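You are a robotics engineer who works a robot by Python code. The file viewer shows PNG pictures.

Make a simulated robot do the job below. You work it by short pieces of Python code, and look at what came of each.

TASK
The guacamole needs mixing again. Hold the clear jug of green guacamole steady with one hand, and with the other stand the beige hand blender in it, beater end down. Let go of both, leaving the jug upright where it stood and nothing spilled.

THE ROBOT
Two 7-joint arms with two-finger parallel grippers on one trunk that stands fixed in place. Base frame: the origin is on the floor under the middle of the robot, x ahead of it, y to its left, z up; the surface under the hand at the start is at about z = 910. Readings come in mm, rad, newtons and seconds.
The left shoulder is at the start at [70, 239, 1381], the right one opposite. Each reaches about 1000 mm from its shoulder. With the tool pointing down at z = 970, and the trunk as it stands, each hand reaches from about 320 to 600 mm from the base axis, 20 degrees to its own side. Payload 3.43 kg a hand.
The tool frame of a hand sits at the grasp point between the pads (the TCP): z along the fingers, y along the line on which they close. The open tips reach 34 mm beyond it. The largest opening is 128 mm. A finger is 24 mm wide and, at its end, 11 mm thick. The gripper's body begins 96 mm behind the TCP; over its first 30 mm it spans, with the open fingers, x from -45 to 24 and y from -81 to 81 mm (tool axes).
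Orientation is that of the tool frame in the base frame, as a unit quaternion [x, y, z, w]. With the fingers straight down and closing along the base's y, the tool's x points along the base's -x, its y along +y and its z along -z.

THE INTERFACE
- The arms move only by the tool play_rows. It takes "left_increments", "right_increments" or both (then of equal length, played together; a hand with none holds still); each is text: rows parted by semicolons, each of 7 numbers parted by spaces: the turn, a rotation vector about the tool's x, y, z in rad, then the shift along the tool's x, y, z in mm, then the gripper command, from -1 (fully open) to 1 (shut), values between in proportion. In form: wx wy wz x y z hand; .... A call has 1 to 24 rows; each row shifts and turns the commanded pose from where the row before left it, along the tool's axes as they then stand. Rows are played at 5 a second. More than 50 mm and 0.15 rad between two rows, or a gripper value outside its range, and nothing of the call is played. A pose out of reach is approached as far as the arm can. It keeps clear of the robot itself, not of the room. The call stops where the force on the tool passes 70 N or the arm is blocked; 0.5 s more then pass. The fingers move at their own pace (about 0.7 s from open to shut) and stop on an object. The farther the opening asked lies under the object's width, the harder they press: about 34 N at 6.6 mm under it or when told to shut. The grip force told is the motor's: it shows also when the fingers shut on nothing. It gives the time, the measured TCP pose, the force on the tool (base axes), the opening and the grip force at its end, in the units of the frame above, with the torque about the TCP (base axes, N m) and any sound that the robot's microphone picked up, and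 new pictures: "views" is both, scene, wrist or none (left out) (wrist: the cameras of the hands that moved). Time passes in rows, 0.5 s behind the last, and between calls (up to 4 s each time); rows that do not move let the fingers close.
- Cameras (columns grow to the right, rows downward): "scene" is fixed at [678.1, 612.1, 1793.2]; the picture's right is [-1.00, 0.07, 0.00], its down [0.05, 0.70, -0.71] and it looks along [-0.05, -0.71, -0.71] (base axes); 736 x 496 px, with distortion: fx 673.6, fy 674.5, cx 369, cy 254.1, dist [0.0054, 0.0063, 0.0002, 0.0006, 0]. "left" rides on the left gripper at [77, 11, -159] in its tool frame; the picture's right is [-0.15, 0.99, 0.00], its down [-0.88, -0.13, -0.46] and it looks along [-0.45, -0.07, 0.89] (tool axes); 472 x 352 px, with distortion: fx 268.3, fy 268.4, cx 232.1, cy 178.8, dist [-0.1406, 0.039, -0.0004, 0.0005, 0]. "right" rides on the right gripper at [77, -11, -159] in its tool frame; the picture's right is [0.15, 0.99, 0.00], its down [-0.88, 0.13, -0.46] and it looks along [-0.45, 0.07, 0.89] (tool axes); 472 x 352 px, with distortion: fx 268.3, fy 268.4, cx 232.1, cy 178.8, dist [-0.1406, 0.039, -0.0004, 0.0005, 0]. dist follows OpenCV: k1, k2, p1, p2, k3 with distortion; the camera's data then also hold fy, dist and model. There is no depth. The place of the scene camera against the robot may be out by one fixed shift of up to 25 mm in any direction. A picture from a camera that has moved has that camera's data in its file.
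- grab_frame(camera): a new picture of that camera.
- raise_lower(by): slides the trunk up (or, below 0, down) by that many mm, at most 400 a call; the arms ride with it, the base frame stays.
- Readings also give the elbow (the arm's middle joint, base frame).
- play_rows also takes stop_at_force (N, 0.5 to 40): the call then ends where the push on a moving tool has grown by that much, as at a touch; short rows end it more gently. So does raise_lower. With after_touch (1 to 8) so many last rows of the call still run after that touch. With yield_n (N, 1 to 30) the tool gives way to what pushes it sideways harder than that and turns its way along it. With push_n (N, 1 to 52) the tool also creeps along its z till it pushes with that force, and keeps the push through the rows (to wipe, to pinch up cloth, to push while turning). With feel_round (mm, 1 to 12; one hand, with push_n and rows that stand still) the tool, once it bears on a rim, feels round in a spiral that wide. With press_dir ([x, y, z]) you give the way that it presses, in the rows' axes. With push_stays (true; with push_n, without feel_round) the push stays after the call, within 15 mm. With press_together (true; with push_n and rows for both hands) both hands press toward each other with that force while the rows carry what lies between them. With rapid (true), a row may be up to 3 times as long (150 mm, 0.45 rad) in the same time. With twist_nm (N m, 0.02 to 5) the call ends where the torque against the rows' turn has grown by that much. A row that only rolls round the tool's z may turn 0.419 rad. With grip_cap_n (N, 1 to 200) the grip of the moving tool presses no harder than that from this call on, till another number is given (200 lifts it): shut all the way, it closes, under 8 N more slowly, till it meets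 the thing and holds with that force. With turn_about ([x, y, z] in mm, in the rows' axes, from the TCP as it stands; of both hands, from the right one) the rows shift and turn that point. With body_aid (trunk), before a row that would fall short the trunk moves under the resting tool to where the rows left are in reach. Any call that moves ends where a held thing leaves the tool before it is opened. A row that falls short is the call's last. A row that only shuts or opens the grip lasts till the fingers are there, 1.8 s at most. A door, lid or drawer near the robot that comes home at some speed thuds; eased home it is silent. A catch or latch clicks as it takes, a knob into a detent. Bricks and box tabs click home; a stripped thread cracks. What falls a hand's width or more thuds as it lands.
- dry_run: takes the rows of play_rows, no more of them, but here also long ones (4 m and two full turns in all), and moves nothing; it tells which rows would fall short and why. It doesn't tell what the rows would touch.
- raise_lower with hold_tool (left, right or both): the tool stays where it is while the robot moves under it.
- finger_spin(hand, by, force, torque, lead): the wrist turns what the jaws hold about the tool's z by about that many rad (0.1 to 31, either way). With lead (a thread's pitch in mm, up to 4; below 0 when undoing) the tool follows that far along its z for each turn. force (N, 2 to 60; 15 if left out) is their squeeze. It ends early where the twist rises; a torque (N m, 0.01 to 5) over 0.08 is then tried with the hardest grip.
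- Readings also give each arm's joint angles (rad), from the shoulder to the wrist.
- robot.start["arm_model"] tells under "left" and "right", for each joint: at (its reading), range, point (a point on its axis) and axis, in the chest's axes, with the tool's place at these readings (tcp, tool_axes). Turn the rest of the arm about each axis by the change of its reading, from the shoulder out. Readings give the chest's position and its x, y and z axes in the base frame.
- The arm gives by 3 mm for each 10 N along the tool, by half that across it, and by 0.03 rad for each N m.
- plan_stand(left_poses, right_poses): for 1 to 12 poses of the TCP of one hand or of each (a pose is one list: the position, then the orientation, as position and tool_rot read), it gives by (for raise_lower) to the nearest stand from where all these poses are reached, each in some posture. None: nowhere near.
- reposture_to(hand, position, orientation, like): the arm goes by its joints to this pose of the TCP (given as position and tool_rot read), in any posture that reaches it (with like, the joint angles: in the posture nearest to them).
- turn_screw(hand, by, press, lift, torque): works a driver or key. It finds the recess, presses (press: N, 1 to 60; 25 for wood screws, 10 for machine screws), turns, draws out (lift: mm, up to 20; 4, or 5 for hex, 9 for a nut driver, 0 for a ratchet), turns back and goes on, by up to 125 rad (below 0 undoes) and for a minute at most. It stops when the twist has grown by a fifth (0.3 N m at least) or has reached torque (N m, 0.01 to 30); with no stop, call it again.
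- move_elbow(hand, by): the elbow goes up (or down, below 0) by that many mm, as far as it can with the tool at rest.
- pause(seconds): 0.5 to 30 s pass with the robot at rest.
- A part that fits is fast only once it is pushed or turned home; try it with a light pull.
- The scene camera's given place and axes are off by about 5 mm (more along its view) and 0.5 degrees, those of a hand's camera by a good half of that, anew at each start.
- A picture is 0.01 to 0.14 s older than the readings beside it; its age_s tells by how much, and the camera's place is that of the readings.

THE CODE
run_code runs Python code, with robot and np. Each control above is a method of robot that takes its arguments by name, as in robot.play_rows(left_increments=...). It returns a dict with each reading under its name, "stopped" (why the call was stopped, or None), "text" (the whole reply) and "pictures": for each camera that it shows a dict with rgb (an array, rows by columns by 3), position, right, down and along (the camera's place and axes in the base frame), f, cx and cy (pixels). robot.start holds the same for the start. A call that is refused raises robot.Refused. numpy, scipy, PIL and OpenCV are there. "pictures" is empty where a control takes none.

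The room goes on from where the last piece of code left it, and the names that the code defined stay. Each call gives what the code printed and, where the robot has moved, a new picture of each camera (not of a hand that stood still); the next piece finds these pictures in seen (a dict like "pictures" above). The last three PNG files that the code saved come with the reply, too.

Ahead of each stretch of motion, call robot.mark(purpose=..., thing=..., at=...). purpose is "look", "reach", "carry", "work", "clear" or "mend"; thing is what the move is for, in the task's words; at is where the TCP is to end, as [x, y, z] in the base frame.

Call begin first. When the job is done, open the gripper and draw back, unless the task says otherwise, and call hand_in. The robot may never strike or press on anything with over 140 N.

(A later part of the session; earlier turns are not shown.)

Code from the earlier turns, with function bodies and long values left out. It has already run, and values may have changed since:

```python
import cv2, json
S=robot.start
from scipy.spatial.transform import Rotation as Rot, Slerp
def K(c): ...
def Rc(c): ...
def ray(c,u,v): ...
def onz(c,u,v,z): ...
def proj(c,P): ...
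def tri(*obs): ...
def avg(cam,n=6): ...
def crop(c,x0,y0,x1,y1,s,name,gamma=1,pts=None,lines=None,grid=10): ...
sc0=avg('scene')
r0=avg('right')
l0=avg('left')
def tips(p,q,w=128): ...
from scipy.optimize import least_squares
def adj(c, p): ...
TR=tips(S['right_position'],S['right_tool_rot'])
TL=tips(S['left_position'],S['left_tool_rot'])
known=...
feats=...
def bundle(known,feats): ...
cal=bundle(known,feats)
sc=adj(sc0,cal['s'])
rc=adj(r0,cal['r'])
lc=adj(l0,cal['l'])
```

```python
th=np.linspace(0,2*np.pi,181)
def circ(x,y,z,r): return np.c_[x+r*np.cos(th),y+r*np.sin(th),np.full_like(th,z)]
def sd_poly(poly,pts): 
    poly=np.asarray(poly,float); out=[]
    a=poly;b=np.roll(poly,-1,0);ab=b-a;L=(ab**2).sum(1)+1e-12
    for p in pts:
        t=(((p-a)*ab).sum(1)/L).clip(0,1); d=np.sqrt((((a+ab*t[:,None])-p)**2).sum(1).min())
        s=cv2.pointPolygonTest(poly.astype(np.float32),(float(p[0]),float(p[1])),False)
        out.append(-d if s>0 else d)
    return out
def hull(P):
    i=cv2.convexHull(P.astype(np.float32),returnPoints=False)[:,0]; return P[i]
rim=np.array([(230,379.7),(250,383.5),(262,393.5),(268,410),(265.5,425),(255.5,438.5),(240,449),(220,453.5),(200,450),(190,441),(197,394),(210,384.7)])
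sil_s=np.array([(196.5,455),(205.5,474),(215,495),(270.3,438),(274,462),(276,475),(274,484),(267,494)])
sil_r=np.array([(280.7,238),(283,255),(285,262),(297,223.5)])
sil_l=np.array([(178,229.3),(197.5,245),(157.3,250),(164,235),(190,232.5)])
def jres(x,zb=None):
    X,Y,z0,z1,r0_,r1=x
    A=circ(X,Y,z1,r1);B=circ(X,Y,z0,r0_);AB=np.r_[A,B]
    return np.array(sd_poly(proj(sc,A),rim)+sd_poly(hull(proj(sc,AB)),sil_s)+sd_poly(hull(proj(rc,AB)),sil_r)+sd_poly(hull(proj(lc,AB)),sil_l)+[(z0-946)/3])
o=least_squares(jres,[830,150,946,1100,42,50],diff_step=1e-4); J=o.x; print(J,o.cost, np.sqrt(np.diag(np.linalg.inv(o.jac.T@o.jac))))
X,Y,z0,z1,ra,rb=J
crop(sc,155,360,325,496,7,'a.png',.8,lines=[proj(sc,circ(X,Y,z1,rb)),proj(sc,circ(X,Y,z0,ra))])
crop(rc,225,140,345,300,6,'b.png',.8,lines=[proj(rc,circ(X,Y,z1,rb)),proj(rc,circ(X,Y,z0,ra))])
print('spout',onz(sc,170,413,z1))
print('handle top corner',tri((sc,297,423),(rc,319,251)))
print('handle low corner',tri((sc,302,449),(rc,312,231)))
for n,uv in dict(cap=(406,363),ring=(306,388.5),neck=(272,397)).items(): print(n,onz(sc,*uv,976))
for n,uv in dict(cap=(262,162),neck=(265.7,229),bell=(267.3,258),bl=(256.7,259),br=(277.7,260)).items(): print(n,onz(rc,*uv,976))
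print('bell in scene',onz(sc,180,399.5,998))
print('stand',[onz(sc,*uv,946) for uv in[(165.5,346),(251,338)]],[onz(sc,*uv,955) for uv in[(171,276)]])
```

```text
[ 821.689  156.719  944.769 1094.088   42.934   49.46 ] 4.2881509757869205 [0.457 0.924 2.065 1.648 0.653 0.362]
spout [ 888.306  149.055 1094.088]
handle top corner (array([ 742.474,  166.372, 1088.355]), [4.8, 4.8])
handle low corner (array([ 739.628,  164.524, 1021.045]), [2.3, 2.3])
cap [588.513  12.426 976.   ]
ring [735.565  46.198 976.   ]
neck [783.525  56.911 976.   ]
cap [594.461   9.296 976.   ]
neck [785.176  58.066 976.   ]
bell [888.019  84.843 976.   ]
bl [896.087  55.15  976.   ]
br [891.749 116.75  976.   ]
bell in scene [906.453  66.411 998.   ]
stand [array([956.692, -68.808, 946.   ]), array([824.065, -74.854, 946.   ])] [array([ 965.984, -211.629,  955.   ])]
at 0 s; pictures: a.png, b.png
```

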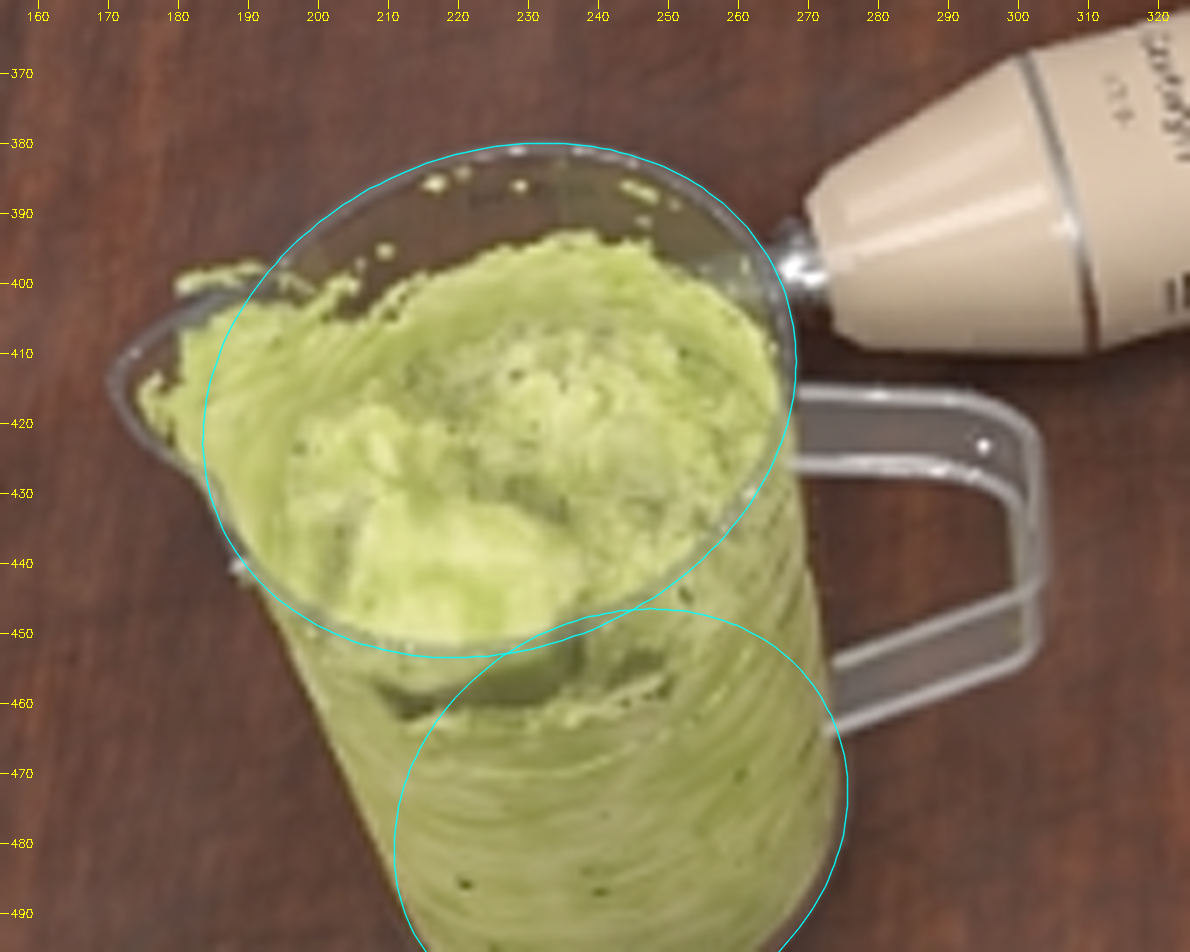

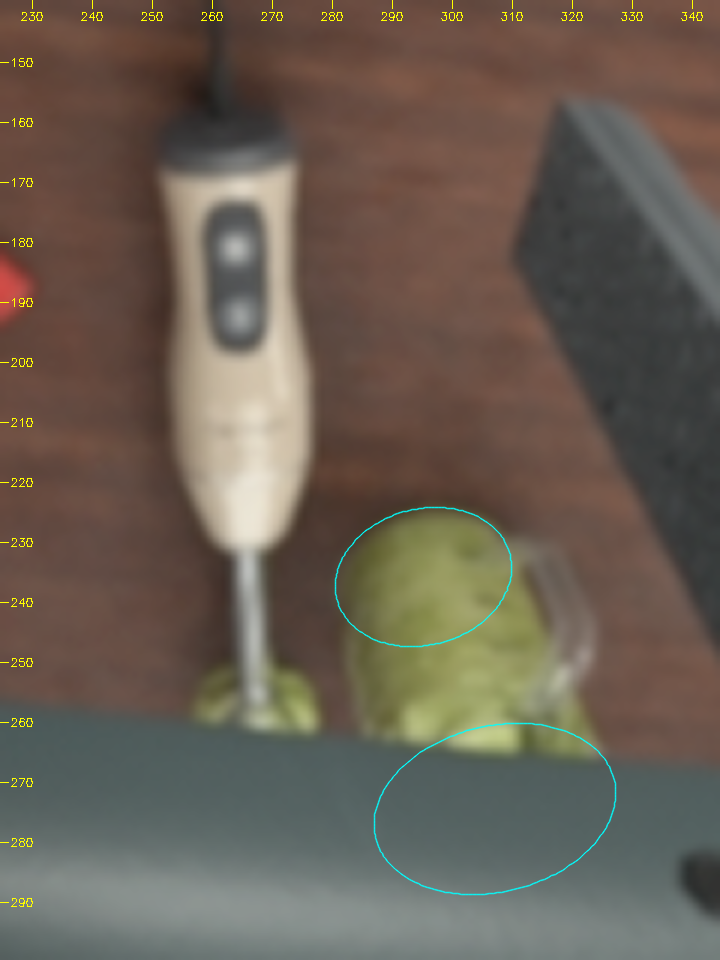

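```python
# silhouette pairs (upper, lower) in the scene picture
pairs=[((393.5,344.3),(403,383)),((376,351),(383.5,386)),((353,358.3),(360.5,391.8)),((338,359.3),(347,398)),((325,360.7),(335.5,403)),((300.5,367),(311,410)),((273,383.7),(279,409.3))]
for a,b in pairs:
    o1,d1=ray(sc,*a);_,d2=ray(sc,*b);d=(d1+d2);d/=np.linalg.norm(d);t=(975-o1[2])/d[2];P=o1+t*d
    print(P,'r',t*np.sin(np.arccos(d1@d2)/2),'s',(P[:2]-[588,11])@[.972,.235])
print('stand top', [ (z,onz(sc,192,243,z)) for z in (1180,1200,1220,1240)])
cordpx=[(406,363,975),(465,355,948),(480,340,915),(494,327,913),(486,305,913),(484,282,913),(472,260,913),(455,240,913),(430,233,913),(375,234,913),(340,235,913),(320,227,913),(314,217,913),(320,202,913),(340,196,913),(410,194,913),(443,177,913),(444,163,913),(420,142,940),(395,129,960),(378,128,960)]
C=np.array([onz(sc,*p) for p in cordpx]);print(np.c_[C,np.r_[0,np.cumsum(np.linalg.norm(np.diff(C,axis=0),axis=1))]])
print('cloth corner',onz(sc,378,232,952))
# arm model
AM=S['arm_model'];CH=np.array(S['chest position']);CA=np.array(S['chest axes']).T
def fk(h,q,ch=None):
    m=AM[h];R=np.eye(3);t=np.zeros(3);pts=[]
    for i in range(7):
        p=np.array(m['point'][i]);a=np.array(m['axis'][i]);a/=np.linalg.norm(a)
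        pts.append(R@p+t);Ri=Rot.from_rotvec(a*(q[i]-m['at'][i])).as_matrix()
        t=R@(p-Ri@p)+t;R=R@Ri
    c=CH if ch is None else ch
    return CA@(R@np.array(m['tcp'])+t)+c,CA@R@np.array(m['tool_axes']).T,np.array(pts)@CA.T+c
for h in('left','right'): print(fk(h,S[h+'_joint angles'])[:2])
```

```text
[599.924  11.868 975.   ] r 28.878966713247735 s 11.794281013056118
[627.789  18.549 975.   ] r 25.781678550446237 s 40.44933313777262
[662.03   27.619 975.   ] r 24.520610530758322 s 75.86229882645374
[682.943  32.324 975.   ] r 28.254685414673638 s 97.29554848212798
[700.781  36.52  975.   ] r 30.877115372500217 s 115.62051157810237
[736.03  45.29 975.  ] r 31.101867995211204 s 151.94333707179223
[778.046  55.755 975.   ] r 18.296570477361165 s 195.2423922468797
stand top [(1180, array([ 869.579,  -50.869, 1180.   ])), (1200, array([ 863.342,  -29.527, 1200.   ])), (1220, array([ 857.105,   -8.186, 1220.   ])), (1240, array([ 850.868,   13.156, 1240.   ]))]
[[ 588.401   11.704  975.       0.   ]
 [ 493.313  -16.146  948.     102.695]
 [ 456.528  -68.325  915.     174.562]
 [ 427.813  -95.006  913.     213.81 ]
 [ 431.795 -143.568  913.     262.534]
 [ 425.026 -196.803  913.     316.198]
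 [ 436.466 -252.475  913.     373.034]
 [ 458.959 -307.194  913.     432.196]
 [ 503.286 -329.843  913.     481.974]
 [ 607.904 -334.851  913.     586.711]
 [ 674.432 -337.026  913.     653.275]
 [ 711.96  -362.348  913.     698.546]
 [ 723.157 -392.142  913.     730.376]
 [ 710.661 -436.401  913.     776.364]
 [ 669.993 -452.04   913.     819.936]
 [ 528.268 -447.677  913.     961.728]
 [ 453.588 -497.347  913.    1051.418]
 [ 444.45  -544.632  913.    1099.578]
 [ 492.086 -586.605  940.    1168.57 ]
 [ 544.15  -609.957  960.    1229.035]
 [ 580.231 -616.491  960.    1265.703]]
cloth corner [ 605.248 -298.183  952.   ]
(array([ 466.771,  337.377, 1312.626]), array([[-1.   , -0.001,  0.004],
       [-0.001,  1.   ,  0.   ],
       [-0.004, -0.   , -1.   ]]))
(array([ 427.999,  -84.556, 1400.018]), array([[-1.   , -0.001,  0.002],
       [-0.001,  1.   , -0.001],
       [-0.002, -0.001, -1.   ]]))
at 0 s; pictures: none, as the robot has not moved
```

```python
D=np.radians
Rz=lambda a:Rot.from_rotvec([0,0,D(a)]); Ry=lambda a:Rot.from_rotvec([0,D(a),0]); Rx=lambda a:Rot.from_rotvec([D(a),0,0])
def ori(head,down,camup):
    # tool z at compass 'head', 'down' degrees below level
    z=np.array([np.cos(D(head))*np.cos(D(down)),np.sin(D(head))*np.cos(D(down)),-np.sin(D(down))])
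    y=np.array([-np.sin(D(head)),np.cos(D(head)),0])*(-1 if camup else 1)
    return Rot.from_matrix(np.c_[np.cross(y,z),y,z])
def rows(p0,R0,poses):
    out=[];p=np.array(p0,float);R=R0
    for P,Q,g in poses:
        w=(R.inv()*Q).as_rotvec();d=R.inv().apply(np.array(P)-p)
        out.append(np.r_[w,d,g]);p=np.array(P,float);R=Q
    return np.array(out)
def txt(a): return '; '.join(' '.join(f'{v:.5f}' if i<3 else f'{v:.3f}' for i,v in enumerate(r)) for r in a)
st=dict(S)
def cur(h): return np.array(st[h+'_position'],float),Rot.from_quat(st[h+'_tool_rot'])
BH=13.8; bd=np.array([np.cos(D(BH)),np.sin(D(BH)),0]); cap=np.array([588.5,9,976.]); JC=np.array([821.7,156.7])
def right_route(al,head,camup=True,longway=True):
    Rg=ori(BH,90-al,camup); G=cap+130*bd-Rg.apply([0,0,14])
    Rel=Rz(head-BH-180)*Rz(BH)*Ry(90)*Rz(-BH); Rf=Rel*Rg
    v=Rel.as_rotvec(); 
    if longway: v=v*(1-2*np.pi/np.linalg.norm(v))
    off=Rf.apply([0,0,14])
    p0,R0=cur('right'); dv=(Rg*R0.inv()).as_rotvec()
    pre=G-Rg.apply([0,0,110])
    L=[(p0+(pre-p0)*t,Rot.from_rotvec(dv*t)*R0,-1) for t in(.25,.5,.75,1)]+[(G,Rg,-1),(G+[-20,-15,120],Rg,-1)]
    H=np.r_[JC,1325]-off
    for t,P in[(.12,[665,15,1190]),(.3,[650,10,1260]),(.5,[650,15,1310]),(.7,[680,40,1340]),(.88,[740,90,1345]),(1,H)]: L.append((np.array(P),Rot.from_rotvec(v*t)*Rg,-1))
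    L+=[(H-[0,0,170],Rf,-1),(H-[0,0,170]-Rf.apply([0,0,150]),Rf,-1)]
    print('turn in',dv,'turn',v,'final z',Rf.apply([0,0,1]),'x',Rf.apply([1,0,0]))
    return L
for al,head in[(25,40)]:
    L=right_route(al,head); r=robot.dry_run(right_increments=txt(rows(*cur('right'),L))); print(r)
Rl=ori(-23,10,True); GL=np.r_[JC,1025]-Rl.apply([0,0,15]); preL=GL-Rl.apply([0,0,150])
p0,R0=cur('left'); dv=(Rl*R0.inv()).as_rotvec(); print(dv,preL)
for v in(dv,dv*(1-2*np.pi/np.linalg.norm(dv))):
    LL=[(p0+(preL-p0)*t,Rot.from_rotvec(v*t)*R0,-1) for t in np.linspace(.125,1,8)]+[(GL,Rl,-1)]
    print(robot.dry_run(left_increments=txt(rows(p0,R0,LL))))
```

```text
turn in [ 0.626  0.076 -2.837] turn [-2.213 -1.123  2.417] final z [ 0.694  0.583 -0.423] x [-0.324 -0.272 -0.906]
{'stopped': None, 'text': 'every row is in reach', 'every row is in reach': '', 'pictures': {}}
[-1.806  0.364  2.151] [ 672.124  220.191 1053.652]
{'stopped': None, 'text': 'left hand would fall short: row 5, 6, 7, 8, 9 (row 5: joint 1, 5 at its end (1 is at the shoulder); short by 4.0 mm and 0.017 rad; another posture of the arm reaches the last pose; with body_aid the robot looks for a place from which the rows are in reach)', 'left hand would fall short': 'row 5, 6, 7, 8, 9 (row 5: joint 1, 5 at its end (1 is at the shoulder); short by 4.0 mm and 0.017 rad; another posture of the arm reaches the last pose; with body_aid the robot looks for a place from which the rows are in reach)', 'pictures': {}}
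{'stopped': None, 'text': 'left hand would fall short: row 4, 5, 6, 7, 8, 9 (row 4: joint 1, 2 at its end (1 is at the shoulder); short by 23.0 mm and 0.209 rad; another posture of the arm reaches the last pose; with body_aid the robot looks for a place from which the rows are in reach)', 'left hand would fall short': 'row 4, 5, 6, 7, 8, 9 (row 4: joint 1, 2 at its end (1 is at the shoulder); short by 23.0 mm and 0.209 rad; another posture of the arm reaches the last pose; with body_aid the robot looks for a place from which the rows are in reach)', 'pictures': {}}
at 0 s; pictures: scene
```

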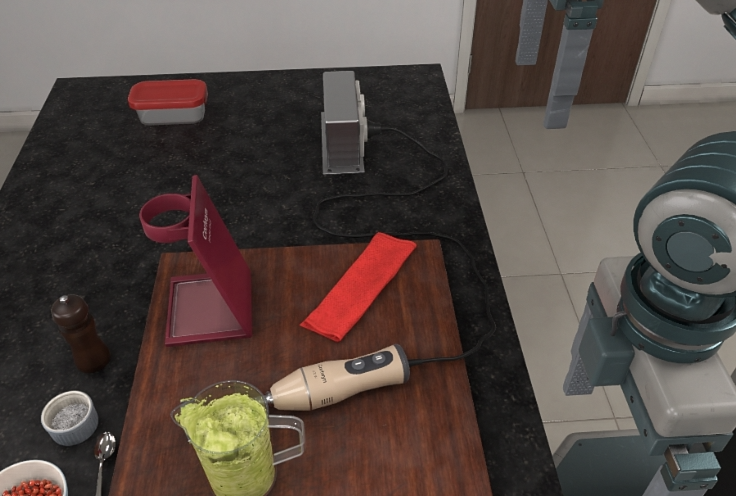

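```python
def ik(h,P,R,q0,ch=None,w=0.02,mg=.08):
    rg=np.array(AM[h]['range']);Rm=R.as_matrix();q0=np.array(q0,float)
    def f(q):
        p,M,_=fk(h,q,ch); return np.r_[(p-P)/100,Rot.from_matrix(M@Rm.T).as_rotvec()*2,w*(q-q0)]
    o=least_squares(f,q0.clip(rg[:,0]+mg+1e-3,rg[:,1]-mg-1e-3),bounds=(rg[:,0]+mg,rg[:,1]-mg))
    return o.x,np.linalg.norm(o.fun[:6])
def follow(h,L,q,ch=None,pr=True):
    for P,R,g in L:
        q,e=ik(h,P,R,q,ch)
        if pr: print(np.round(P),q,round(e,3),'elbow',np.round(fk(h,q,ch)[2][3]))
    return q
follow('right',L,S['right_joint angles'])
for dz in(0,-150):
  for v in(dv,):
    print(dz);pp=p0+[0,0,dz]
    LL=[(pp+(preL-pp)*t,Rot.from_rotvec(v*t)*R0,-1) for t in np.linspace(.125,1,8)]+[(GL,Rl,-1)]
    follow('left',LL,S['left_joint angles'],CH+[0,0,dz])
rng=np.random.default_rng(0);rg=np.array(AM['left']['range'])
for i in range(25):
    q,e=ik('left',GL,Rl,rng.uniform(rg[:,0],rg[:,1]),w=.003)
    if e<.01: print(q,np.round(fk('left',q)[2][3]))
```

```text
[ 492.  -56. 1320.] [ 2.156  0.499 -1.813  2.005 -1.092  1.262 -1.025] 0.0 elbow [ 399. -417. 1590.]
[ 549.  -28. 1243.] [ 2.067  0.45  -1.955  1.991 -1.35   1.003 -0.255] 0.0 elbow [ 425. -399. 1559.]
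[ 606.   -0. 1166.] [ 1.903  0.355 -1.993  1.909 -1.712  0.953  0.636] 0.0 elbow [ 463. -361. 1502.]
[ 664.   28. 1088.] [ 1.714  0.212 -1.983  1.693 -1.937  1.057  1.399] 0.0 elbow [ 491. -301. 1428.]
[709.  39. 989.] [ 1.542  0.126 -2.038  1.419 -2.     0.929  1.302] 0.0 elbow [ 497. -265. 1353.]
[ 689.   24. 1109.] [ 1.735  0.214 -1.966  1.62  -1.869  1.048  1.302] 0.0 elbow [ 490. -301. 1437.]
[ 665   15 1190] [ 1.924  0.191 -1.999  1.774 -1.868  1.167  1.086] 0.0 elbow [ 473. -292. 1515.]
[ 650   10 1260] [ 2.117  0.142 -2.079  1.928 -1.975  1.215  0.738] 0.0 elbow [ 443. -272. 1589.]
[ 650   15 1310] [ 2.276  0.107 -2.205  2.057 -2.217  1.138  0.355] 0.0 elbow [ 408. -260. 1643.]
[ 680   40 1340] [ 2.363  0.076 -2.369  2.039 -2.558  0.903 -0.029] 0.0 elbow [ 387. -250. 1669.]
[ 740   90 1345] [ 2.256  0.097 -2.368  1.793 -2.782  0.591 -0.579] 0.0 elbow [ 415. -259. 1633.]
[ 812.  149. 1331.] [ 2.121 -0.011 -2.386  1.384 -2.782  0.215 -1.004] 0.0 elbow [ 446. -213. 1584.]
[ 812.  149. 1161.] [ 1.6    0.134 -1.967  1.34  -2.782  0.444 -1.614] 0.001 elbow [ 498. -267. 1380.]
[ 708.   61. 1224.] [ 1.695  0.434 -1.893  1.893 -2.782  0.703 -1.631] 0.0 elbow [ 469. -392. 1420.]
0
[ 498.  324. 1279.] [-0.557  2.224  0.552  2.009  2.237 -1.126  0.916] 0.0 elbow [ 237.  569. 1598.]
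[ 523.  309. 1247.] [-0.662  2.152  0.548  1.964  2.338 -0.953  1.028] 0.0 elbow [ 244.  588. 1560.]
[ 548.  294. 1215.] [-0.784  2.082  0.56   1.95   2.445 -0.739  1.12 ] 0.0 elbow [ 247.  604. 1520.]
[ 573.  279. 1183.] [-0.955  2.019  0.619  1.96   2.58  -0.489  1.167] 0.0 elbow [ 250.  617. 1476.]
[ 598.  265. 1150.] [-1.072  2.017  0.628  2.021  2.782 -0.171  1.179] 0.148 elbow [ 259.  617. 1454.]
[ 622.  250. 1118.] [-1.072  2.443  0.116  1.998  1.785  0.797  2.604] 0.003 elbow [ 375.  512. 1510.]
[ 647.  235. 1086.] [-1.072  2.486  0.148  2.067  2.14   0.823  2.625] 0.467 elbow [ 385.  496. 1516.]
[ 672.  220. 1054.] [-1.072  2.486  0.224  2.097  2.438  0.794  2.702] 0.939 elbow [ 386.  495. 1517.]
[ 808.  162. 1028.] [-1.072  2.486  0.413  1.89   2.555  0.458  2.663] 1.777 elbow [ 388.  490. 1520.]
-150
[ 498.  324. 1148.] [-0.53   2.229  0.563  1.99   2.266 -1.164  0.908] 0.0 elbow [ 232.  567. 1455.]
[ 523.  309. 1134.] [-0.6    2.163  0.564  1.938  2.386 -1.025  1.032] 0.0 elbow [ 235.  585. 1424.]
[ 548.  294. 1121.] [-0.67   2.094  0.565  1.931  2.493 -0.836  1.158] 0.0 elbow [ 233.  601. 1393.]
[ 573.  279. 1108.] [-0.753  2.034  0.572  1.964  2.599 -0.594  1.271] 0.0 elbow [ 231.  614. 1363.]
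[ 598.  265. 1094.] [-0.882  1.987  0.626  2.025  2.723 -0.303  1.354] 0.0 elbow [ 233.  623. 1331.]
[ 622.  250. 1081.] [-1.072  1.976  0.74   2.1    2.102  0.054  2.173] 0.01 elbow [ 247.  624. 1300.]
[ 647.  235. 1067.] [-1.072  2.148  0.559  2.157  2.379  0.544  2.205] 0.0 elbow [ 300.  588. 1325.]
[ 672.  220. 1054.] [-1.072  2.468  0.364  2.184  2.551  1.067  2.549] 0.001 elbow [ 384.  497. 1367.]
[ 808.  162. 1028.] [-1.072  2.486  0.56   1.864  2.667  0.529  2.547] 0.818 elbow [ 390.  487. 1374.]
[ 1.519  0.464 -2.463  1.484 -0.707 -0.895 -0.473] [ 459.  412. 1335.]
[ 0.43   0.254 -0.313  1.484 -2.512  0.441 -0.26 ] [ 271.  337. 1014.]
[ 0.449 -0.248  0.39   1.484 -2.423  0.867 -1.081] [ 278.  146. 1017.]
[ 0.716  0.59  -1.018  1.484 -0.328 -0.332 -1.879] [ 326.  454. 1111.]
[ 0.73   0.597 -1.044  1.484  2.782  0.338  1.311] [ 328.  456. 1115.]
[ 1.101  0.661 -1.68   1.484 -0.725 -0.551 -1.052] [ 386.  476. 1215.]
[ 0.506  0.407 -0.565  1.484 -2.782  0.338  0.234] [ 287.  392. 1044.]
[ 0.486 -0.321  0.509  1.484  0.689 -0.933  1.962] [ 286.  119. 1030.]
[ 0.615  0.524 -0.82   1.484 -0.045 -0.307 -2.303] [ 308.  433. 1081.]
[ 1.314  0.609 -2.048  1.485  2.387  0.703  2.371] [ 421.  460. 1272.]
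[ 0.73   0.597 -1.044  1.484  2.782  0.338  1.312] [ 328.  456. 1115.]
[ 0.486 -0.321  0.51   1.484 -2.452  0.933 -1.18 ] [ 286.  119. 1030.]
[ 0.503  0.403 -0.558  1.484  0.368 -0.34  -2.922] [ 286.  391. 1043.]
[ 0.506  0.407 -0.565  1.484 -2.782  0.338  0.234] [ 287.  392. 1044.]
at 0 s; pictures: none, as the robot has not moved
```

```python
q0=np.array(S['left_joint angles']);sols=[]
for i in range(60):
    q,e=ik('left',preL,Rl,rng.uniform(rg[:,0],rg[:,1]),w=.003,mg=.25)
    if e<.01:
        F=[fk('left',q0+(q-q0)*t) for t in np.linspace(0,1,21)];P=np.array([f[0] for f in F])
        ln=np.linalg.norm(np.diff(P,axis=0),axis=1).sum(); an=sum(Rot.from_matrix(F[i+1][1]@F[i][1].T).magnitude() for i in range(20))
        sols.append((ln,an,q,P,F[-1][2][3]))
sols.sort(key=lambda s:s[0])
for s in sols[:10]: print(round(s[0]),round(s[1],2),s[2],np.round(s[4]),np.round(s[3].min(0)),np.round(s[3].max(0)))
print(np.linalg.norm(preL-p0))
for dz in(-200,-260,-320):
  for dn in(10,20):
    R_=ori(-23,dn,True);G_=np.r_[JC,1025]-R_.apply([0,0,15]);pr_=G_-R_.apply([0,0,150]);v=(R_*R0.inv()).as_rotvec();pp=p0+[0,0,dz]
    LL=[(pp+(pr_-pp)*t,Rot.from_rotvec(v*t)*R0,-1) for t in np.linspace(.125,1,8)]
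    q=follow('left',LL,q0,CH+[0,0,dz],False);print(dz,dn,q,end=' ');follow('left',[(G_,R_,-1)],q,CH+[0,0,dz])
```

```text
442 2.94 [ 0.635  0.931 -1.155  1.953  2.612  0.545  1.568] [ 245.  565. 1163.] [ 467.  220. 1054.] [ 672.  403. 1313.]
442 2.94 [ 0.635  0.931 -1.156  1.953  2.612  0.545  1.568] [ 245.  565. 1163.] [ 467.  220. 1054.] [ 672.  403. 1313.]
442 2.94 [ 0.635  0.931 -1.156  1.953  2.612  0.545  1.568] [ 245.  565. 1163.] [ 467.  220. 1054.] [ 672.  403. 1313.]
442 2.94 [ 0.645  0.933 -1.169  1.953  2.605  0.549  1.581] [ 247.  565. 1165.] [ 467.  220. 1054.] [ 672.  404. 1313.]
468 2.93 [ 0.924  0.968 -1.552  1.953  2.459  0.668  1.875] [ 284.  573. 1218.] [ 467.  220. 1054.] [ 672.  424. 1313.]
476 2.93 [ 1.026  0.965 -1.69   1.953  2.426  0.714  1.962] [ 298.  573. 1237.] [ 467.  220. 1054.] [ 672.  430. 1313.]
487 2.93 [ 1.211  0.938 -1.944  1.953  2.383  0.806  2.109] [ 325.  567. 1271.] [ 467.  220. 1054.] [ 672.  438. 1313.]
493 2.93 [ 1.348  0.896 -2.14   1.953  2.364  0.887  2.219] [ 347.  556. 1299.] [ 467.  220. 1054.] [ 672.  441. 1313.]
591 3.02 [ 0.11   0.121  0.09   1.953  0.756 -0.799  2.588] [148. 294. 962.] [ 467.  220. 1042.] [ 672.  485. 1313.]
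593 3.02 [ 0.127  0.001  0.202  1.953  0.781 -0.904  2.445] [155. 246. 960.] [ 467.  220. 1044.] [ 672.  487. 1313.]
346.4469978247398
-200 10 [-1.072  2.272  0.612  2.226  2.723  0.876  2.259] [ 808.  162. 1028.] [-1.072  2.486  0.625  1.854  2.736  0.551  2.477] 0.539 elbow [ 390.  485. 1325.]
-200 20 [-0.774  2.486  0.333  2.198  2.782  0.713  2.536] [ 809.  162. 1030.] [-1.072  2.486  0.644  1.806  2.782  0.416  2.45 ] 0.447 elbow [ 390.  485. 1326.]
-260 10 [-0.833  2.351  0.468  2.252  2.782  0.835  2.378] [ 808.  162. 1028.] [-1.072  2.486  0.703  1.833  2.782  0.572  2.42 ] 0.245 elbow [ 390.  484. 1267.]
-260 20 [-0.626  2.486  0.307  2.185  2.782  0.58   2.599] [ 809.  162. 1030.] [-1.072  2.486  0.715  1.769  2.782  0.41   2.439] 0.297 elbow [ 390.  483. 1267.]
-320 10 [-0.611  2.476  0.318  2.25   2.782  0.774  2.577] [ 808.  162. 1028.] [-1.049  2.486  0.756  1.805  2.782  0.561  2.418] 0.161 elbow [ 387.  482. 1216.]
-320 20 [-0.494  2.486  0.3    2.146  2.782  0.431  2.661] [ 809.  162. 1030.] [-0.981  2.486  0.712  1.749  2.782  0.33   2.486] 0.35 elbow [ 376.  483. 1236.]
at 0 s; pictures: none, as the robot has not moved
```

```python
def upd(r):
    for k,v in r.items():
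        if k not in('pictures',): st[k]=v
    print(r['text']); return r
preL=GL-Rl.apply([0,0,165])+np.array([5,15,0])
qL,e=ik('left',preL,Rl,[0.924,0.968,-1.552,1.953,2.459,0.668,1.875]);print(preL,qL,e)
robot.mark(purpose='reach',thing='clear jug of green guacamole',at=[float(v) for v in preL])
r=upd(robot.reposture_to(hand='left',position=[float(v) for v in preL],orientation=[float(v) for v in Rl.as_quat()],like=[float(v) for v in qL]))
```

```text
[ 663.526  240.963 1056.257] [ 0.909  1.019 -1.541  1.97   2.424  0.64   1.91 ] 3.872980042479212e-05
time_s: 5.3
left_position: [663.3, 240.8, 1057.1]
left_tool_rot: [0.751, -0.152, 0.63, 0.127]
left_wrist_force: [0.0, -0.9, 0.7]
left_moment: [-0.03, 0.0, 0.02]
left_grip_width: 128.2
left_grasp_force: 0.1
left_joint angles: [0.862, 1.021, -1.484, 1.988, 2.443, 0.641, 1.862]
left_elbow: [265.4, 586.8, 1218.2]
right_position: [434.0, -83.7, 1397.6]
right_tool_rot: [0.0, 1.0, -0.001, -0.001]
right_wrist_force: [-0.9, -0.3, -0.8]
right_moment: [-0.03, 0.01, 0.03]
right_grip_width: 128.0
right_grasp_force: 0.2
right_joint angles: [2.241, 0.504, -1.634, 2.023, -0.93, 1.559, -1.646]
right_elbow: [374.1, -417.3, 1621.7]
trunk travel left (down, up): [-861.0, 79.0]
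chest position: [4.9, 2.5, 1380.1]
chest axes: [[1.0, 0.0, -0.0035], [0.0, 1.0, -0.0009], [0.0035, 0.0009, 1.0]]
at 5 s; pictures: scene, left
```

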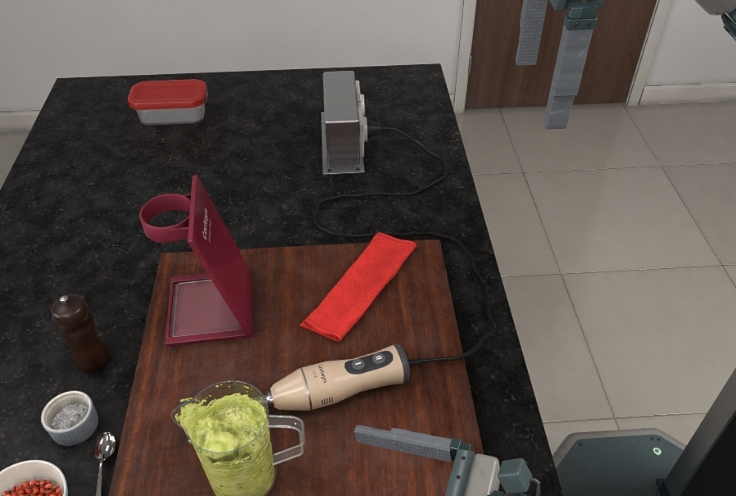

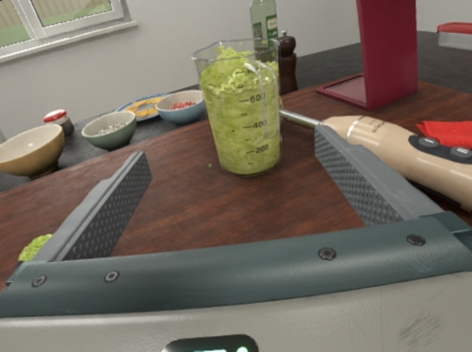

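```python
l1=avg('left');sc1=avg('scene')
lc1=adj(l1,cal['l'])
crop(lc1,175,25,345,190,7,'a.png',.8,lines=[proj(lc1,circ(X,Y,z1,rb)),proj(lc1,circ(X,Y,z0,ra))])
crop(lc1,300,80,472,220,7,'b.png',.8,pts=proj(lc1,[[629.9,17.8,1001.2],[660,25.7,1001.3],[748,-94.3,949],[685.3,-53.3,954],[956.7,-68.8,946],[824,-74.9,946]]))
crop(adj(sc1,cal['s']),340,405,480,496,8,'c.png',.8,lines=[proj(sc,L_) for L_ in tips(st['left_position'],st['left_tool_rot'])])
```

```text
at 5 s; pictures: a.png, b.png, c.png
```

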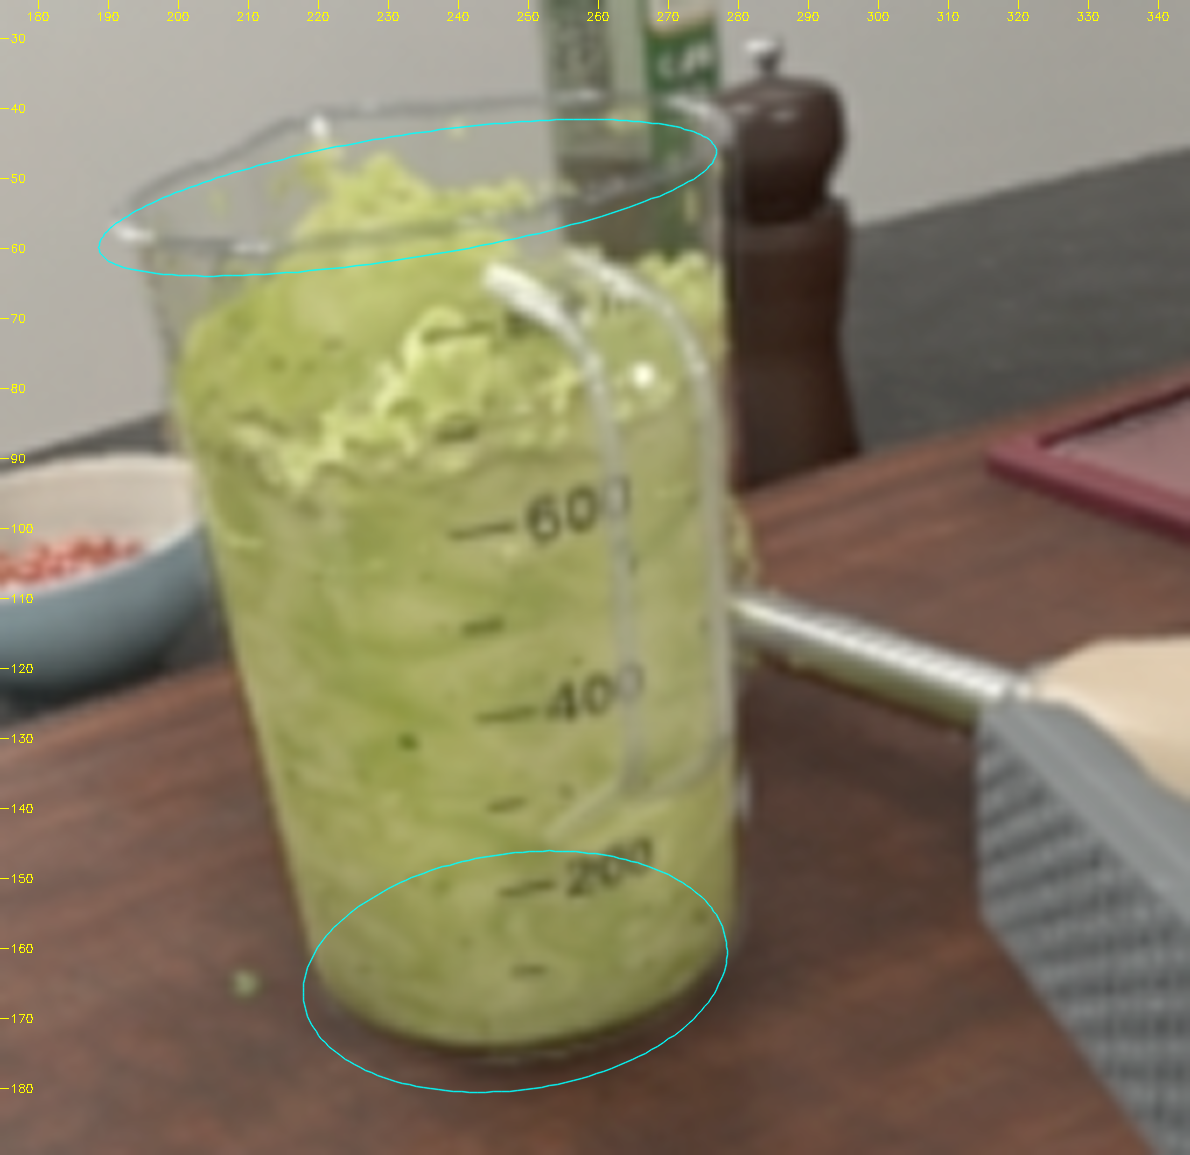

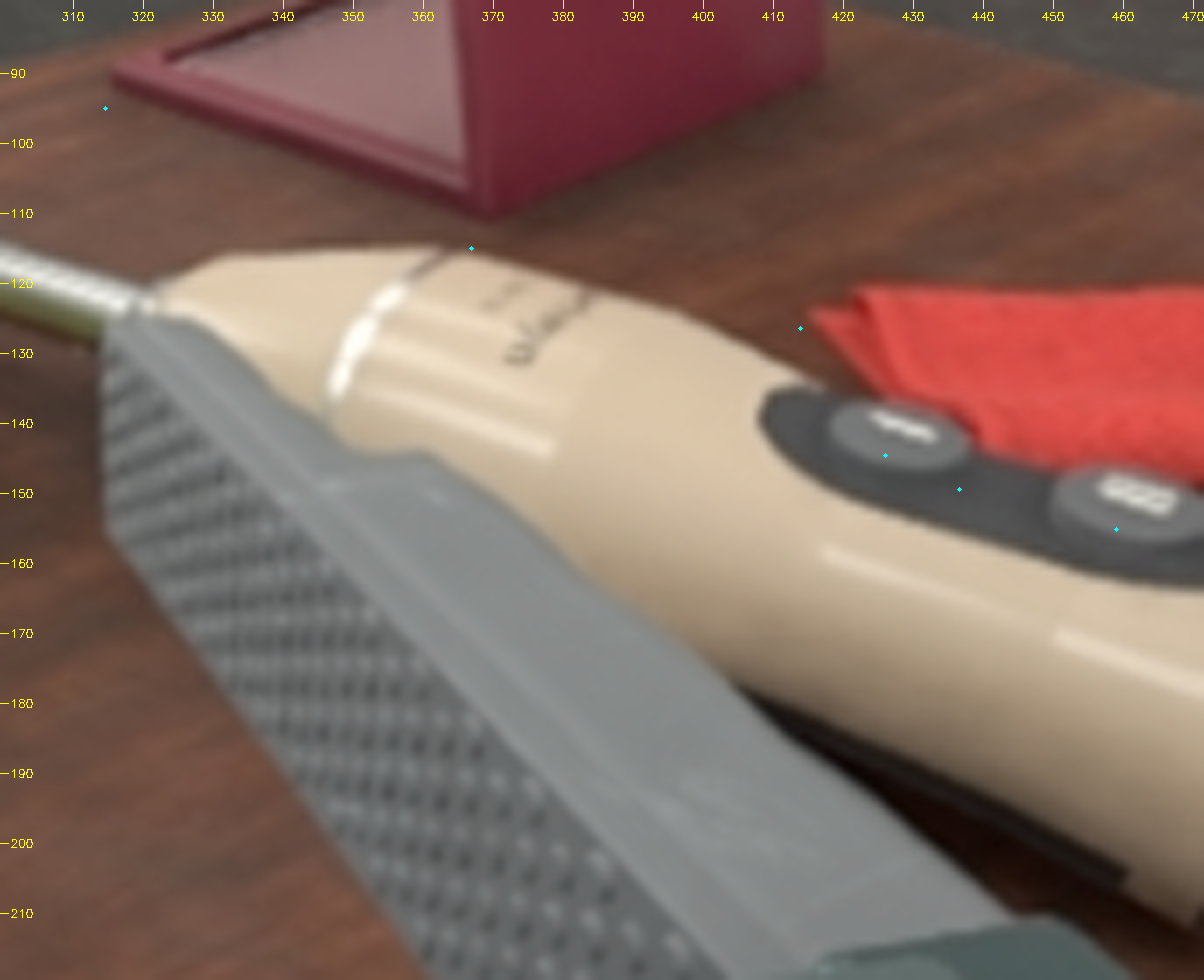

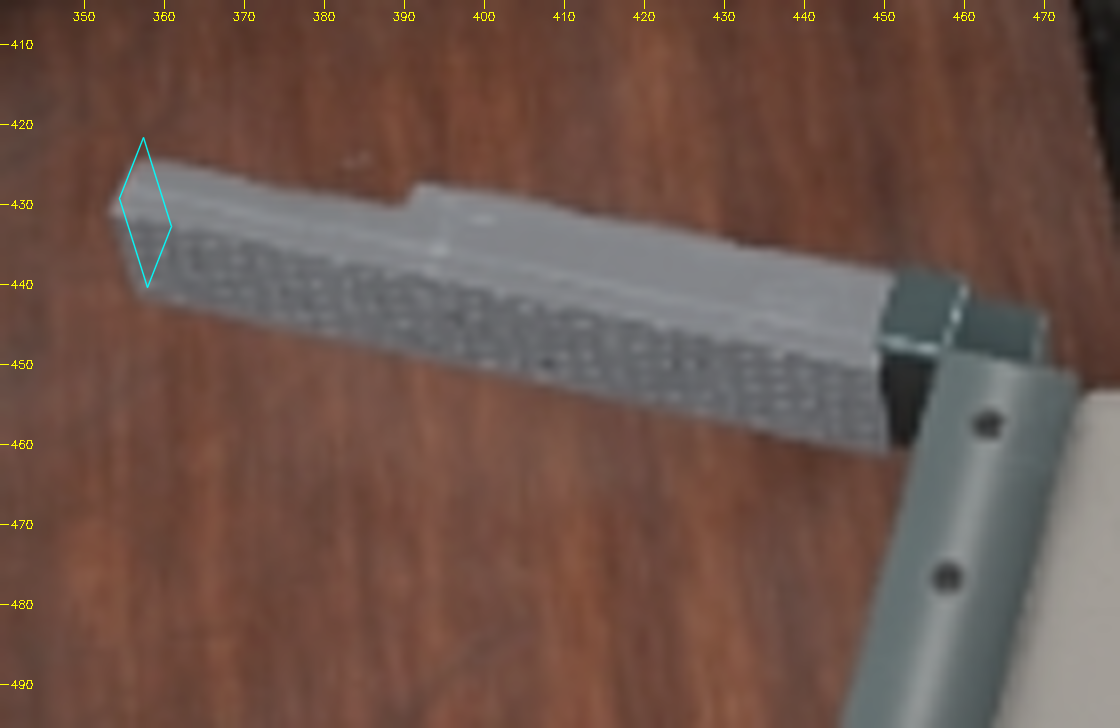

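```python
def TP(p,q,x,y): # tip corner as function of tip length
    R=Rot.from_quat(q); return (np.array(p)+R.apply([x,y,0]),R.apply([0,0,1]))
pR,qR,pL,qL0=S['right_position'],S['right_tool_rot'],S['left_position'],S['left_tool_rot']
pL1,qL1=st['left_position'],st['left_tool_rot']
known=[('s',sc0,TP(pR,qR,-12,-64),(516.7,65.0)),('s',sc0,TP(pR,qR,12,-64),(535.4,64.3)),('s',sc0,TP(pR,qR,12,74),(566,127.5)),('s',sc0,TP(pR,qR,-12,74),(545.3,128.6)),
('s',sc0,TP(pL,qL0,-12,-64),(565.2,395.3)),('s',sc0,TP(pL,qL0,12,-64),(591.5,393.7)),
('s',sc0,TP(pL1,qL1,12,64),(353.3,430.7)),('s',sc0,TP(pL1,qL1,-12,64),(356.8,441.7)),
('r',r0,TP(pR,qR,12,-64),(148.3,131.5)),('r',r0,TP(pR,qR,-12,-64),(148.5,160.8)),('r',r0,TP(pR,qR,12,64),(318,155.5)),('r',r0,TP(pR,qR,-12,64),(309.8,182.5)),
('l',l0,TP(pL,qL0,12,-64),(143.8,150.8)),('l',l0,TP(pL,qL0,-12,-64),(152,177.3)),('l',l0,TP(pL,qL0,12,64),(315.0,125.3)),('l',l0,TP(pL,qL0,-12,64),(314.8,155.5))]
feats['btnII'].append(('l',l1,462,150.2));feats['btnI'].append(('l',l1,428.5,140.3));feats['c3'].append(('l',l1,414.5,124))
feats['st1']=[('s',sc0,165.3,345.5),('l',l1,315.7,91.5)];feats['st2']=[('s',sc0,251.3,337.7),('l',l1,369.5,111)]
feats['pepper']=[('s',sc0,63.3,298.2),('l',l1,284,31.5)]
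feats['drop']=[('l',l0,202.3,246.1),('l',l1,209.6,165)]
def bundle(known,feats):
    names=list(feats); ix={'s':0,'r':6,'l':12}; sg={'s':.6,'r':.7,'l':.7}
    P0=[tri(*[(c,u,v) for _,c,u,v in feats[n]])[0] for n in names]
    def res(x):
        r=list(x[0:3]/14)+list(x[3:6]/.007)+list(x[6:9]/3)+list(x[9:12]/.005)+list(x[12:15]/3)+list(x[15:18]/.005)+[(x[-1]-34)/5]
        for k,c,(P,z),uv in known: r+=list((proj(adj(c,x[ix[k]:ix[k]+6]),P+z*x[-1])[0]-uv)/1.0)
        for i,n in enumerate(names):
            for k,c,u,v in feats[n]: r+=list((proj(adj(c,x[ix[k]:ix[k]+6]),x[18+3*i:21+3*i])[0]-(u,v))/sg[k])
        return np.array(r)
    o=least_squares(res,np.r_[np.zeros(18),np.ravel(P0),34],x_scale='jac',loss='soft_l1')
    sd=np.sqrt(np.diag(np.linalg.inv(o.jac.T@o.jac)))
    print('cost',o.cost,'tip',o.x[-1]); print(o.x[:18].reshape(3,6))
    for i,n in enumerate(names): print(n,o.x[18+3*i:21+3*i],sd[18+3*i:21+3*i])
    return {k:o.x[ix[k]:ix[k]+6] for k in ix}
cal=bundle(known,feats)
sc=adj(sc0,cal['s']);rc=adj(r0,cal['r']);lc=adj(l0,cal['l']);lc1=adj(l1,cal['l'])
rim_l1=np.array([(190.5,57.5),(211,60.7),(238,57),(260,52),(279.3,42.5),(270,38.3),(257,37.5),(198,50.5)])
sil_l1=np.array([(199,85),(207,120),(217,161),(232,174.5),(248,176),(266,172),(281,140),(280.3,90),(280,60)])
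def jres(x):
    X,Y,z0,z1,r0_,r1=x
    A=circ(X,Y,z1,r1);B=circ(X,Y,z0,r0_);AB=np.r_[circ(X,Y,z1,r1-1),B]
    return np.array(sd_poly(proj(sc,A),rim)+sd_poly(hull(proj(sc,AB)),sil_s)+sd_poly(hull(proj(rc,AB)),sil_r)+sd_poly(hull(proj(lc,AB)),sil_l)+sd_poly(proj(lc1,A),rim_l1)+sd_poly(hull(proj(lc1,AB)),sil_l1))
o=least_squares(jres,J,diff_step=1e-4); J=o.x; print(J,o.cost);X,Y,z0,z1,ra,rb=J
crop(lc1,175,25,345,190,6,'a.png',.8,lines=[proj(lc1,circ(X,Y,z1,rb)),proj(lc1,circ(X,Y,z0,ra))])
print('handle',tri((sc,302,448.5),(lc1,271.5,136)),tri((sc,299,425),(lc1,267,77)))
for a,b in pairs:
    o1,d1=ray(sc,*a);_,d2=ray(sc,*b);d=(d1+d2);d/=np.linalg.norm(d);t=(977-o1[2])/d[2];P=o1+t*d
    print(P,'r',t*np.sin(np.arccos(d1@d2)/2))
print('neck',tri((sc,271.5,397),(lc1,326,127.5)))
```

```text
cost 12.44039284155856 tip 32.808481241704335
[[-2.914 -2.766 14.945  0.006  0.001  0.002]
 [-1.104 -3.365  4.827 -0.003  0.002  0.001]
 [ 4.292  1.877  4.841  0.001 -0.003  0.004]]
btnII [ 628.256   18.585 1006.298] [1.143 1.75  1.629]
btnI [ 658.083   26.305 1005.985] [1.195 1.68  1.61 ]
c1 [ 538.798 -255.207  963.232] [2.111 3.989 4.49 ]
c2 [683.104 -52.24  959.166] [1.577 2.349 2.949]
c3 [746.108 -93.129 952.801] [1.902 2.459 2.394]
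bnr [ 495.149 -277.337  950.909] [1.859 3.475 3.968]
spoon [597.61  457.644 958.593] [3.063 2.445 6.584]
panel [ 608.619   14.456 1006.613] [1.258 1.854 2.529]
st1 [951.878 -66.066 953.469] [2.53  2.766 2.919]
st2 [819.73  -72.857 953.269] [2.037 2.985 2.808]
pepper [1077.744  -80.095 1056.98 ] [2.862 2.899 2.637]
drop [837.112 208.799 951.214] [8.471 2.163 6.546]
[ 818.483  156.054  952.428 1097.04    43.71    49.492] 15.63848639609733
handle (array([ 735.1  ,  164.751, 1024.462]), [0.5, 0.5]) (array([ 734.122,  166.054, 1083.065]), [1.7, 1.7])
[598.01  10.34 977.  ] r 28.7812089961718
[625.784  17.125 977.   ] r 25.689902005645056
[659.899  26.319 977.   ] r 24.427928885151992
[680.728  31.098 977.   ] r 28.14424387636475
[698.491  35.356 977.   ] r 30.752989938505703
[733.578  44.245 977.   ] r 30.96991348574994
[775.381  54.847 977.   ] r 18.214089120535156
neck (array([781.028,  55.495, 979.207]), [1.2, 1.2])
at 5 s; pictures: a.png
```

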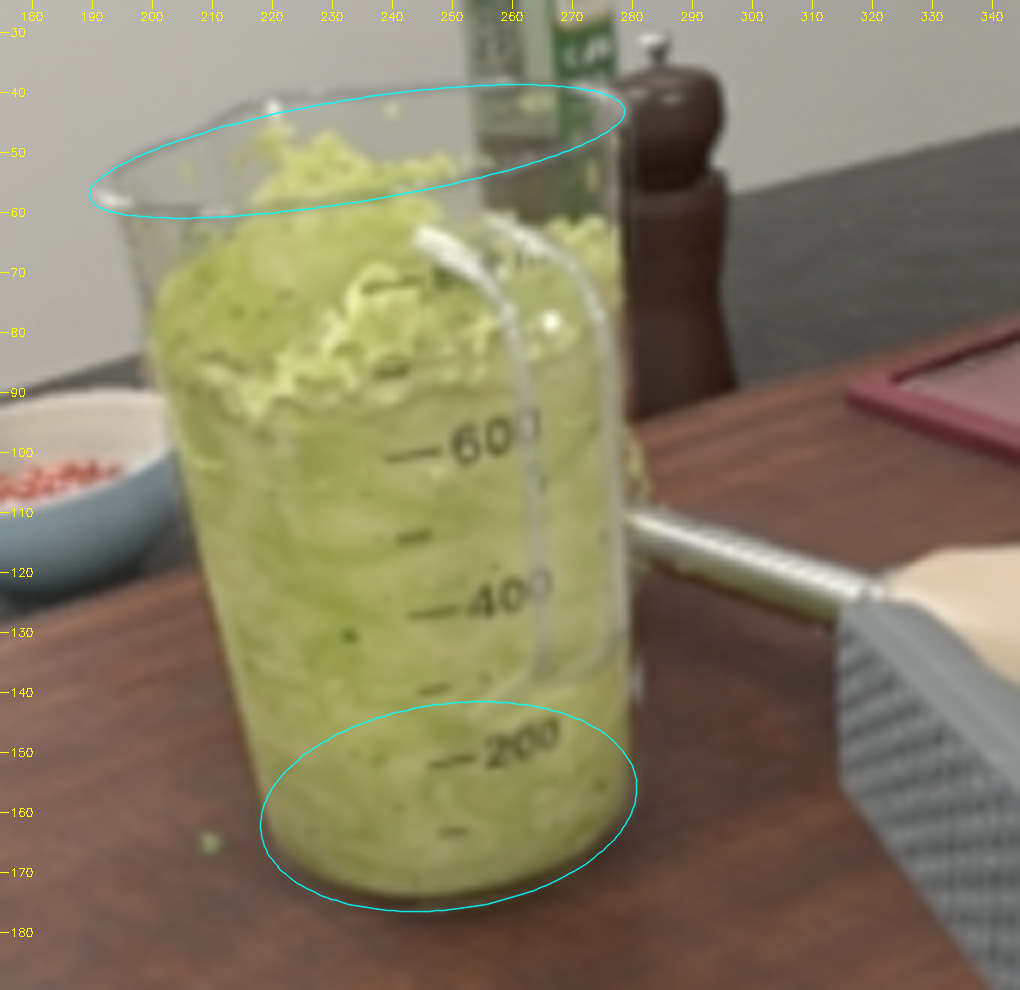

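```python
from scipy.interpolate import CubicSpline, PchipInterpolator
JC=np.array([X,Y]);BH=14.0;bd=np.array([np.cos(D(BH)),np.sin(D(BH)),0]);cap=np.array([586.6,10.3,981.])
AL=25;Rg=ori(BH,90-AL,True);G=cap+128*bd-Rg.apply([0,0,13])
def prof(n,a=3,b=3):
    v=np.minimum(1,np.minimum(np.arange(1,n+1)/(a+1),np.arange(n,0,-1)/(b+1)));return np.cumsum(v)/v.sum()
def bez(P,t):
    P=[np.array(p,float) for p in P]
    while len(P)>1: P=[a+(b-a)*t for a,b in zip(P[:-1],P[1:])]
    return P[0]
def chk(a): print('rows',len(a),'max turn',np.linalg.norm(a[:,:3],axis=1).max().round(3),'max shift',np.linalg.norm(a[:,3:6],axis=1).max().round(1))
p0,R0=cur('right');dv=(Rg*R0.inv()).as_rotvec();pre=G-Rg.apply([0,0,90]);print(G,pre,dv)
Lr=[(bez([p0,pre-Rg.apply([0,0,130]),pre],t),Rot.from_rotvec(dv*t)*R0,-1+.45*t) for t in prof(24)]
a=rows(p0,R0,Lr);chk(a);d=robot.dry_run(right_increments=txt(a));print(d['text'])
if d['text'].startswith('every'):
    robot.mark(purpose='reach',thing='beige hand blender',at=[float(v) for v in G])
    r=upd(robot.play_rows(right_increments=txt(a)))
```

```text
[705.467  39.937 992.782] [ 668.561   30.735 1074.35 ] [ 0.626  0.074 -2.834]
rows 24 max turn 0.138 max shift 26.3
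every row is in reach
time_s: 11.3
left_position: [663.3, 241.0, 1057.6]
left_tool_rot: [0.751, -0.152, 0.63, 0.127]
left_wrist_force: [-0.4, -0.2, 0.1]
left_moment: [0.01, 0.0, 0.02]
left_grip_width: 128.2
left_grasp_force: 0.1
left_joint angles: [0.862, 1.021, -1.484, 1.991, 2.443, 0.642, 1.861]
left_elbow: [265.4, 586.8, 1218.2]
right_position: [667.9, 31.6, 1078.1]
right_tool_rot: [0.969, 0.119, 0.216, -0.027]
right_wrist_force: [0.2, -1.0, -0.1]
right_moment: [-0.01, 0.01, 0.0]
right_grip_width: 100.9
right_grasp_force: 0.0
right_joint angles: [1.834, 0.136, -2.183, 1.696, -1.88, 0.871, 1.492]
right_elbow: [491.8, -272.1, 1472.1]
right joints allow a turn about the tool's z of: [2.443, -4.538]
trunk travel left (down, up): [-861.0, 79.0]
chest position: [5.1, 1.2, 1380.6]
chest axes: [[1.0, 0.0, -0.0041], [0.0, 1.0, -0.0014], [0.0041, 0.0014, 1.0]]
at 11 s; pictures: scene, right
```

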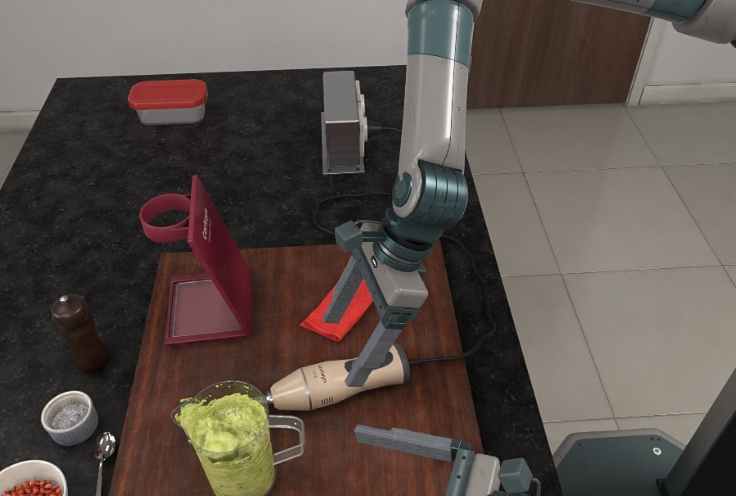

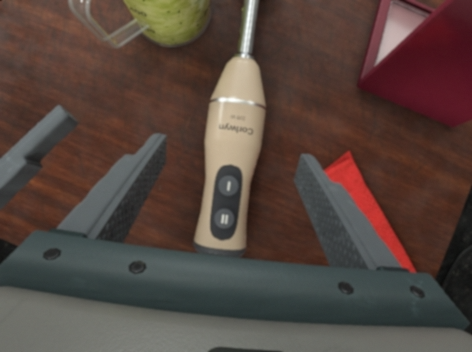

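```python
g=robot.grab_frame(camera='right');print(g['text'][:900])
def integ(p,R,a,mode):
    p=p.copy()
    for r_ in a:
        dR=Rot.from_rotvec(r_[:3]); Rm=R*Rot.from_rotvec(r_[:3]*mode); p=p+Rm.apply(r_[3:6]);R=R*dR
    return p
print([integ(p0,R0,a,m) for m in(0,.5,1)])
r1=avg('right');rc1=adj(r1,cal['r']);print(r1['position'],r['pictures'].keys())
crop(rc1,150,0,390,270,4,'a.png',.8,pts=proj(rc1,[cap+s*bd for s in(0,128,151,200,290)]+[[628.3,18.6,1006.3],[658.1,26.3,1006],[819.7,-72.9,953.3],[746.1,-93.1,952.8]]),lines=[proj(rc1,circ(X,Y,z0,ra))])
```

```text
taken
[array([ 668.561,   30.735, 1074.35 ]), array([ 674.946,   20.157, 1075.483]), array([ 680.628,    9.17 , 1076.451])]
[ 666.5   41.6 1256.5] dict_keys([])
at 11 s; pictures: a.png
```

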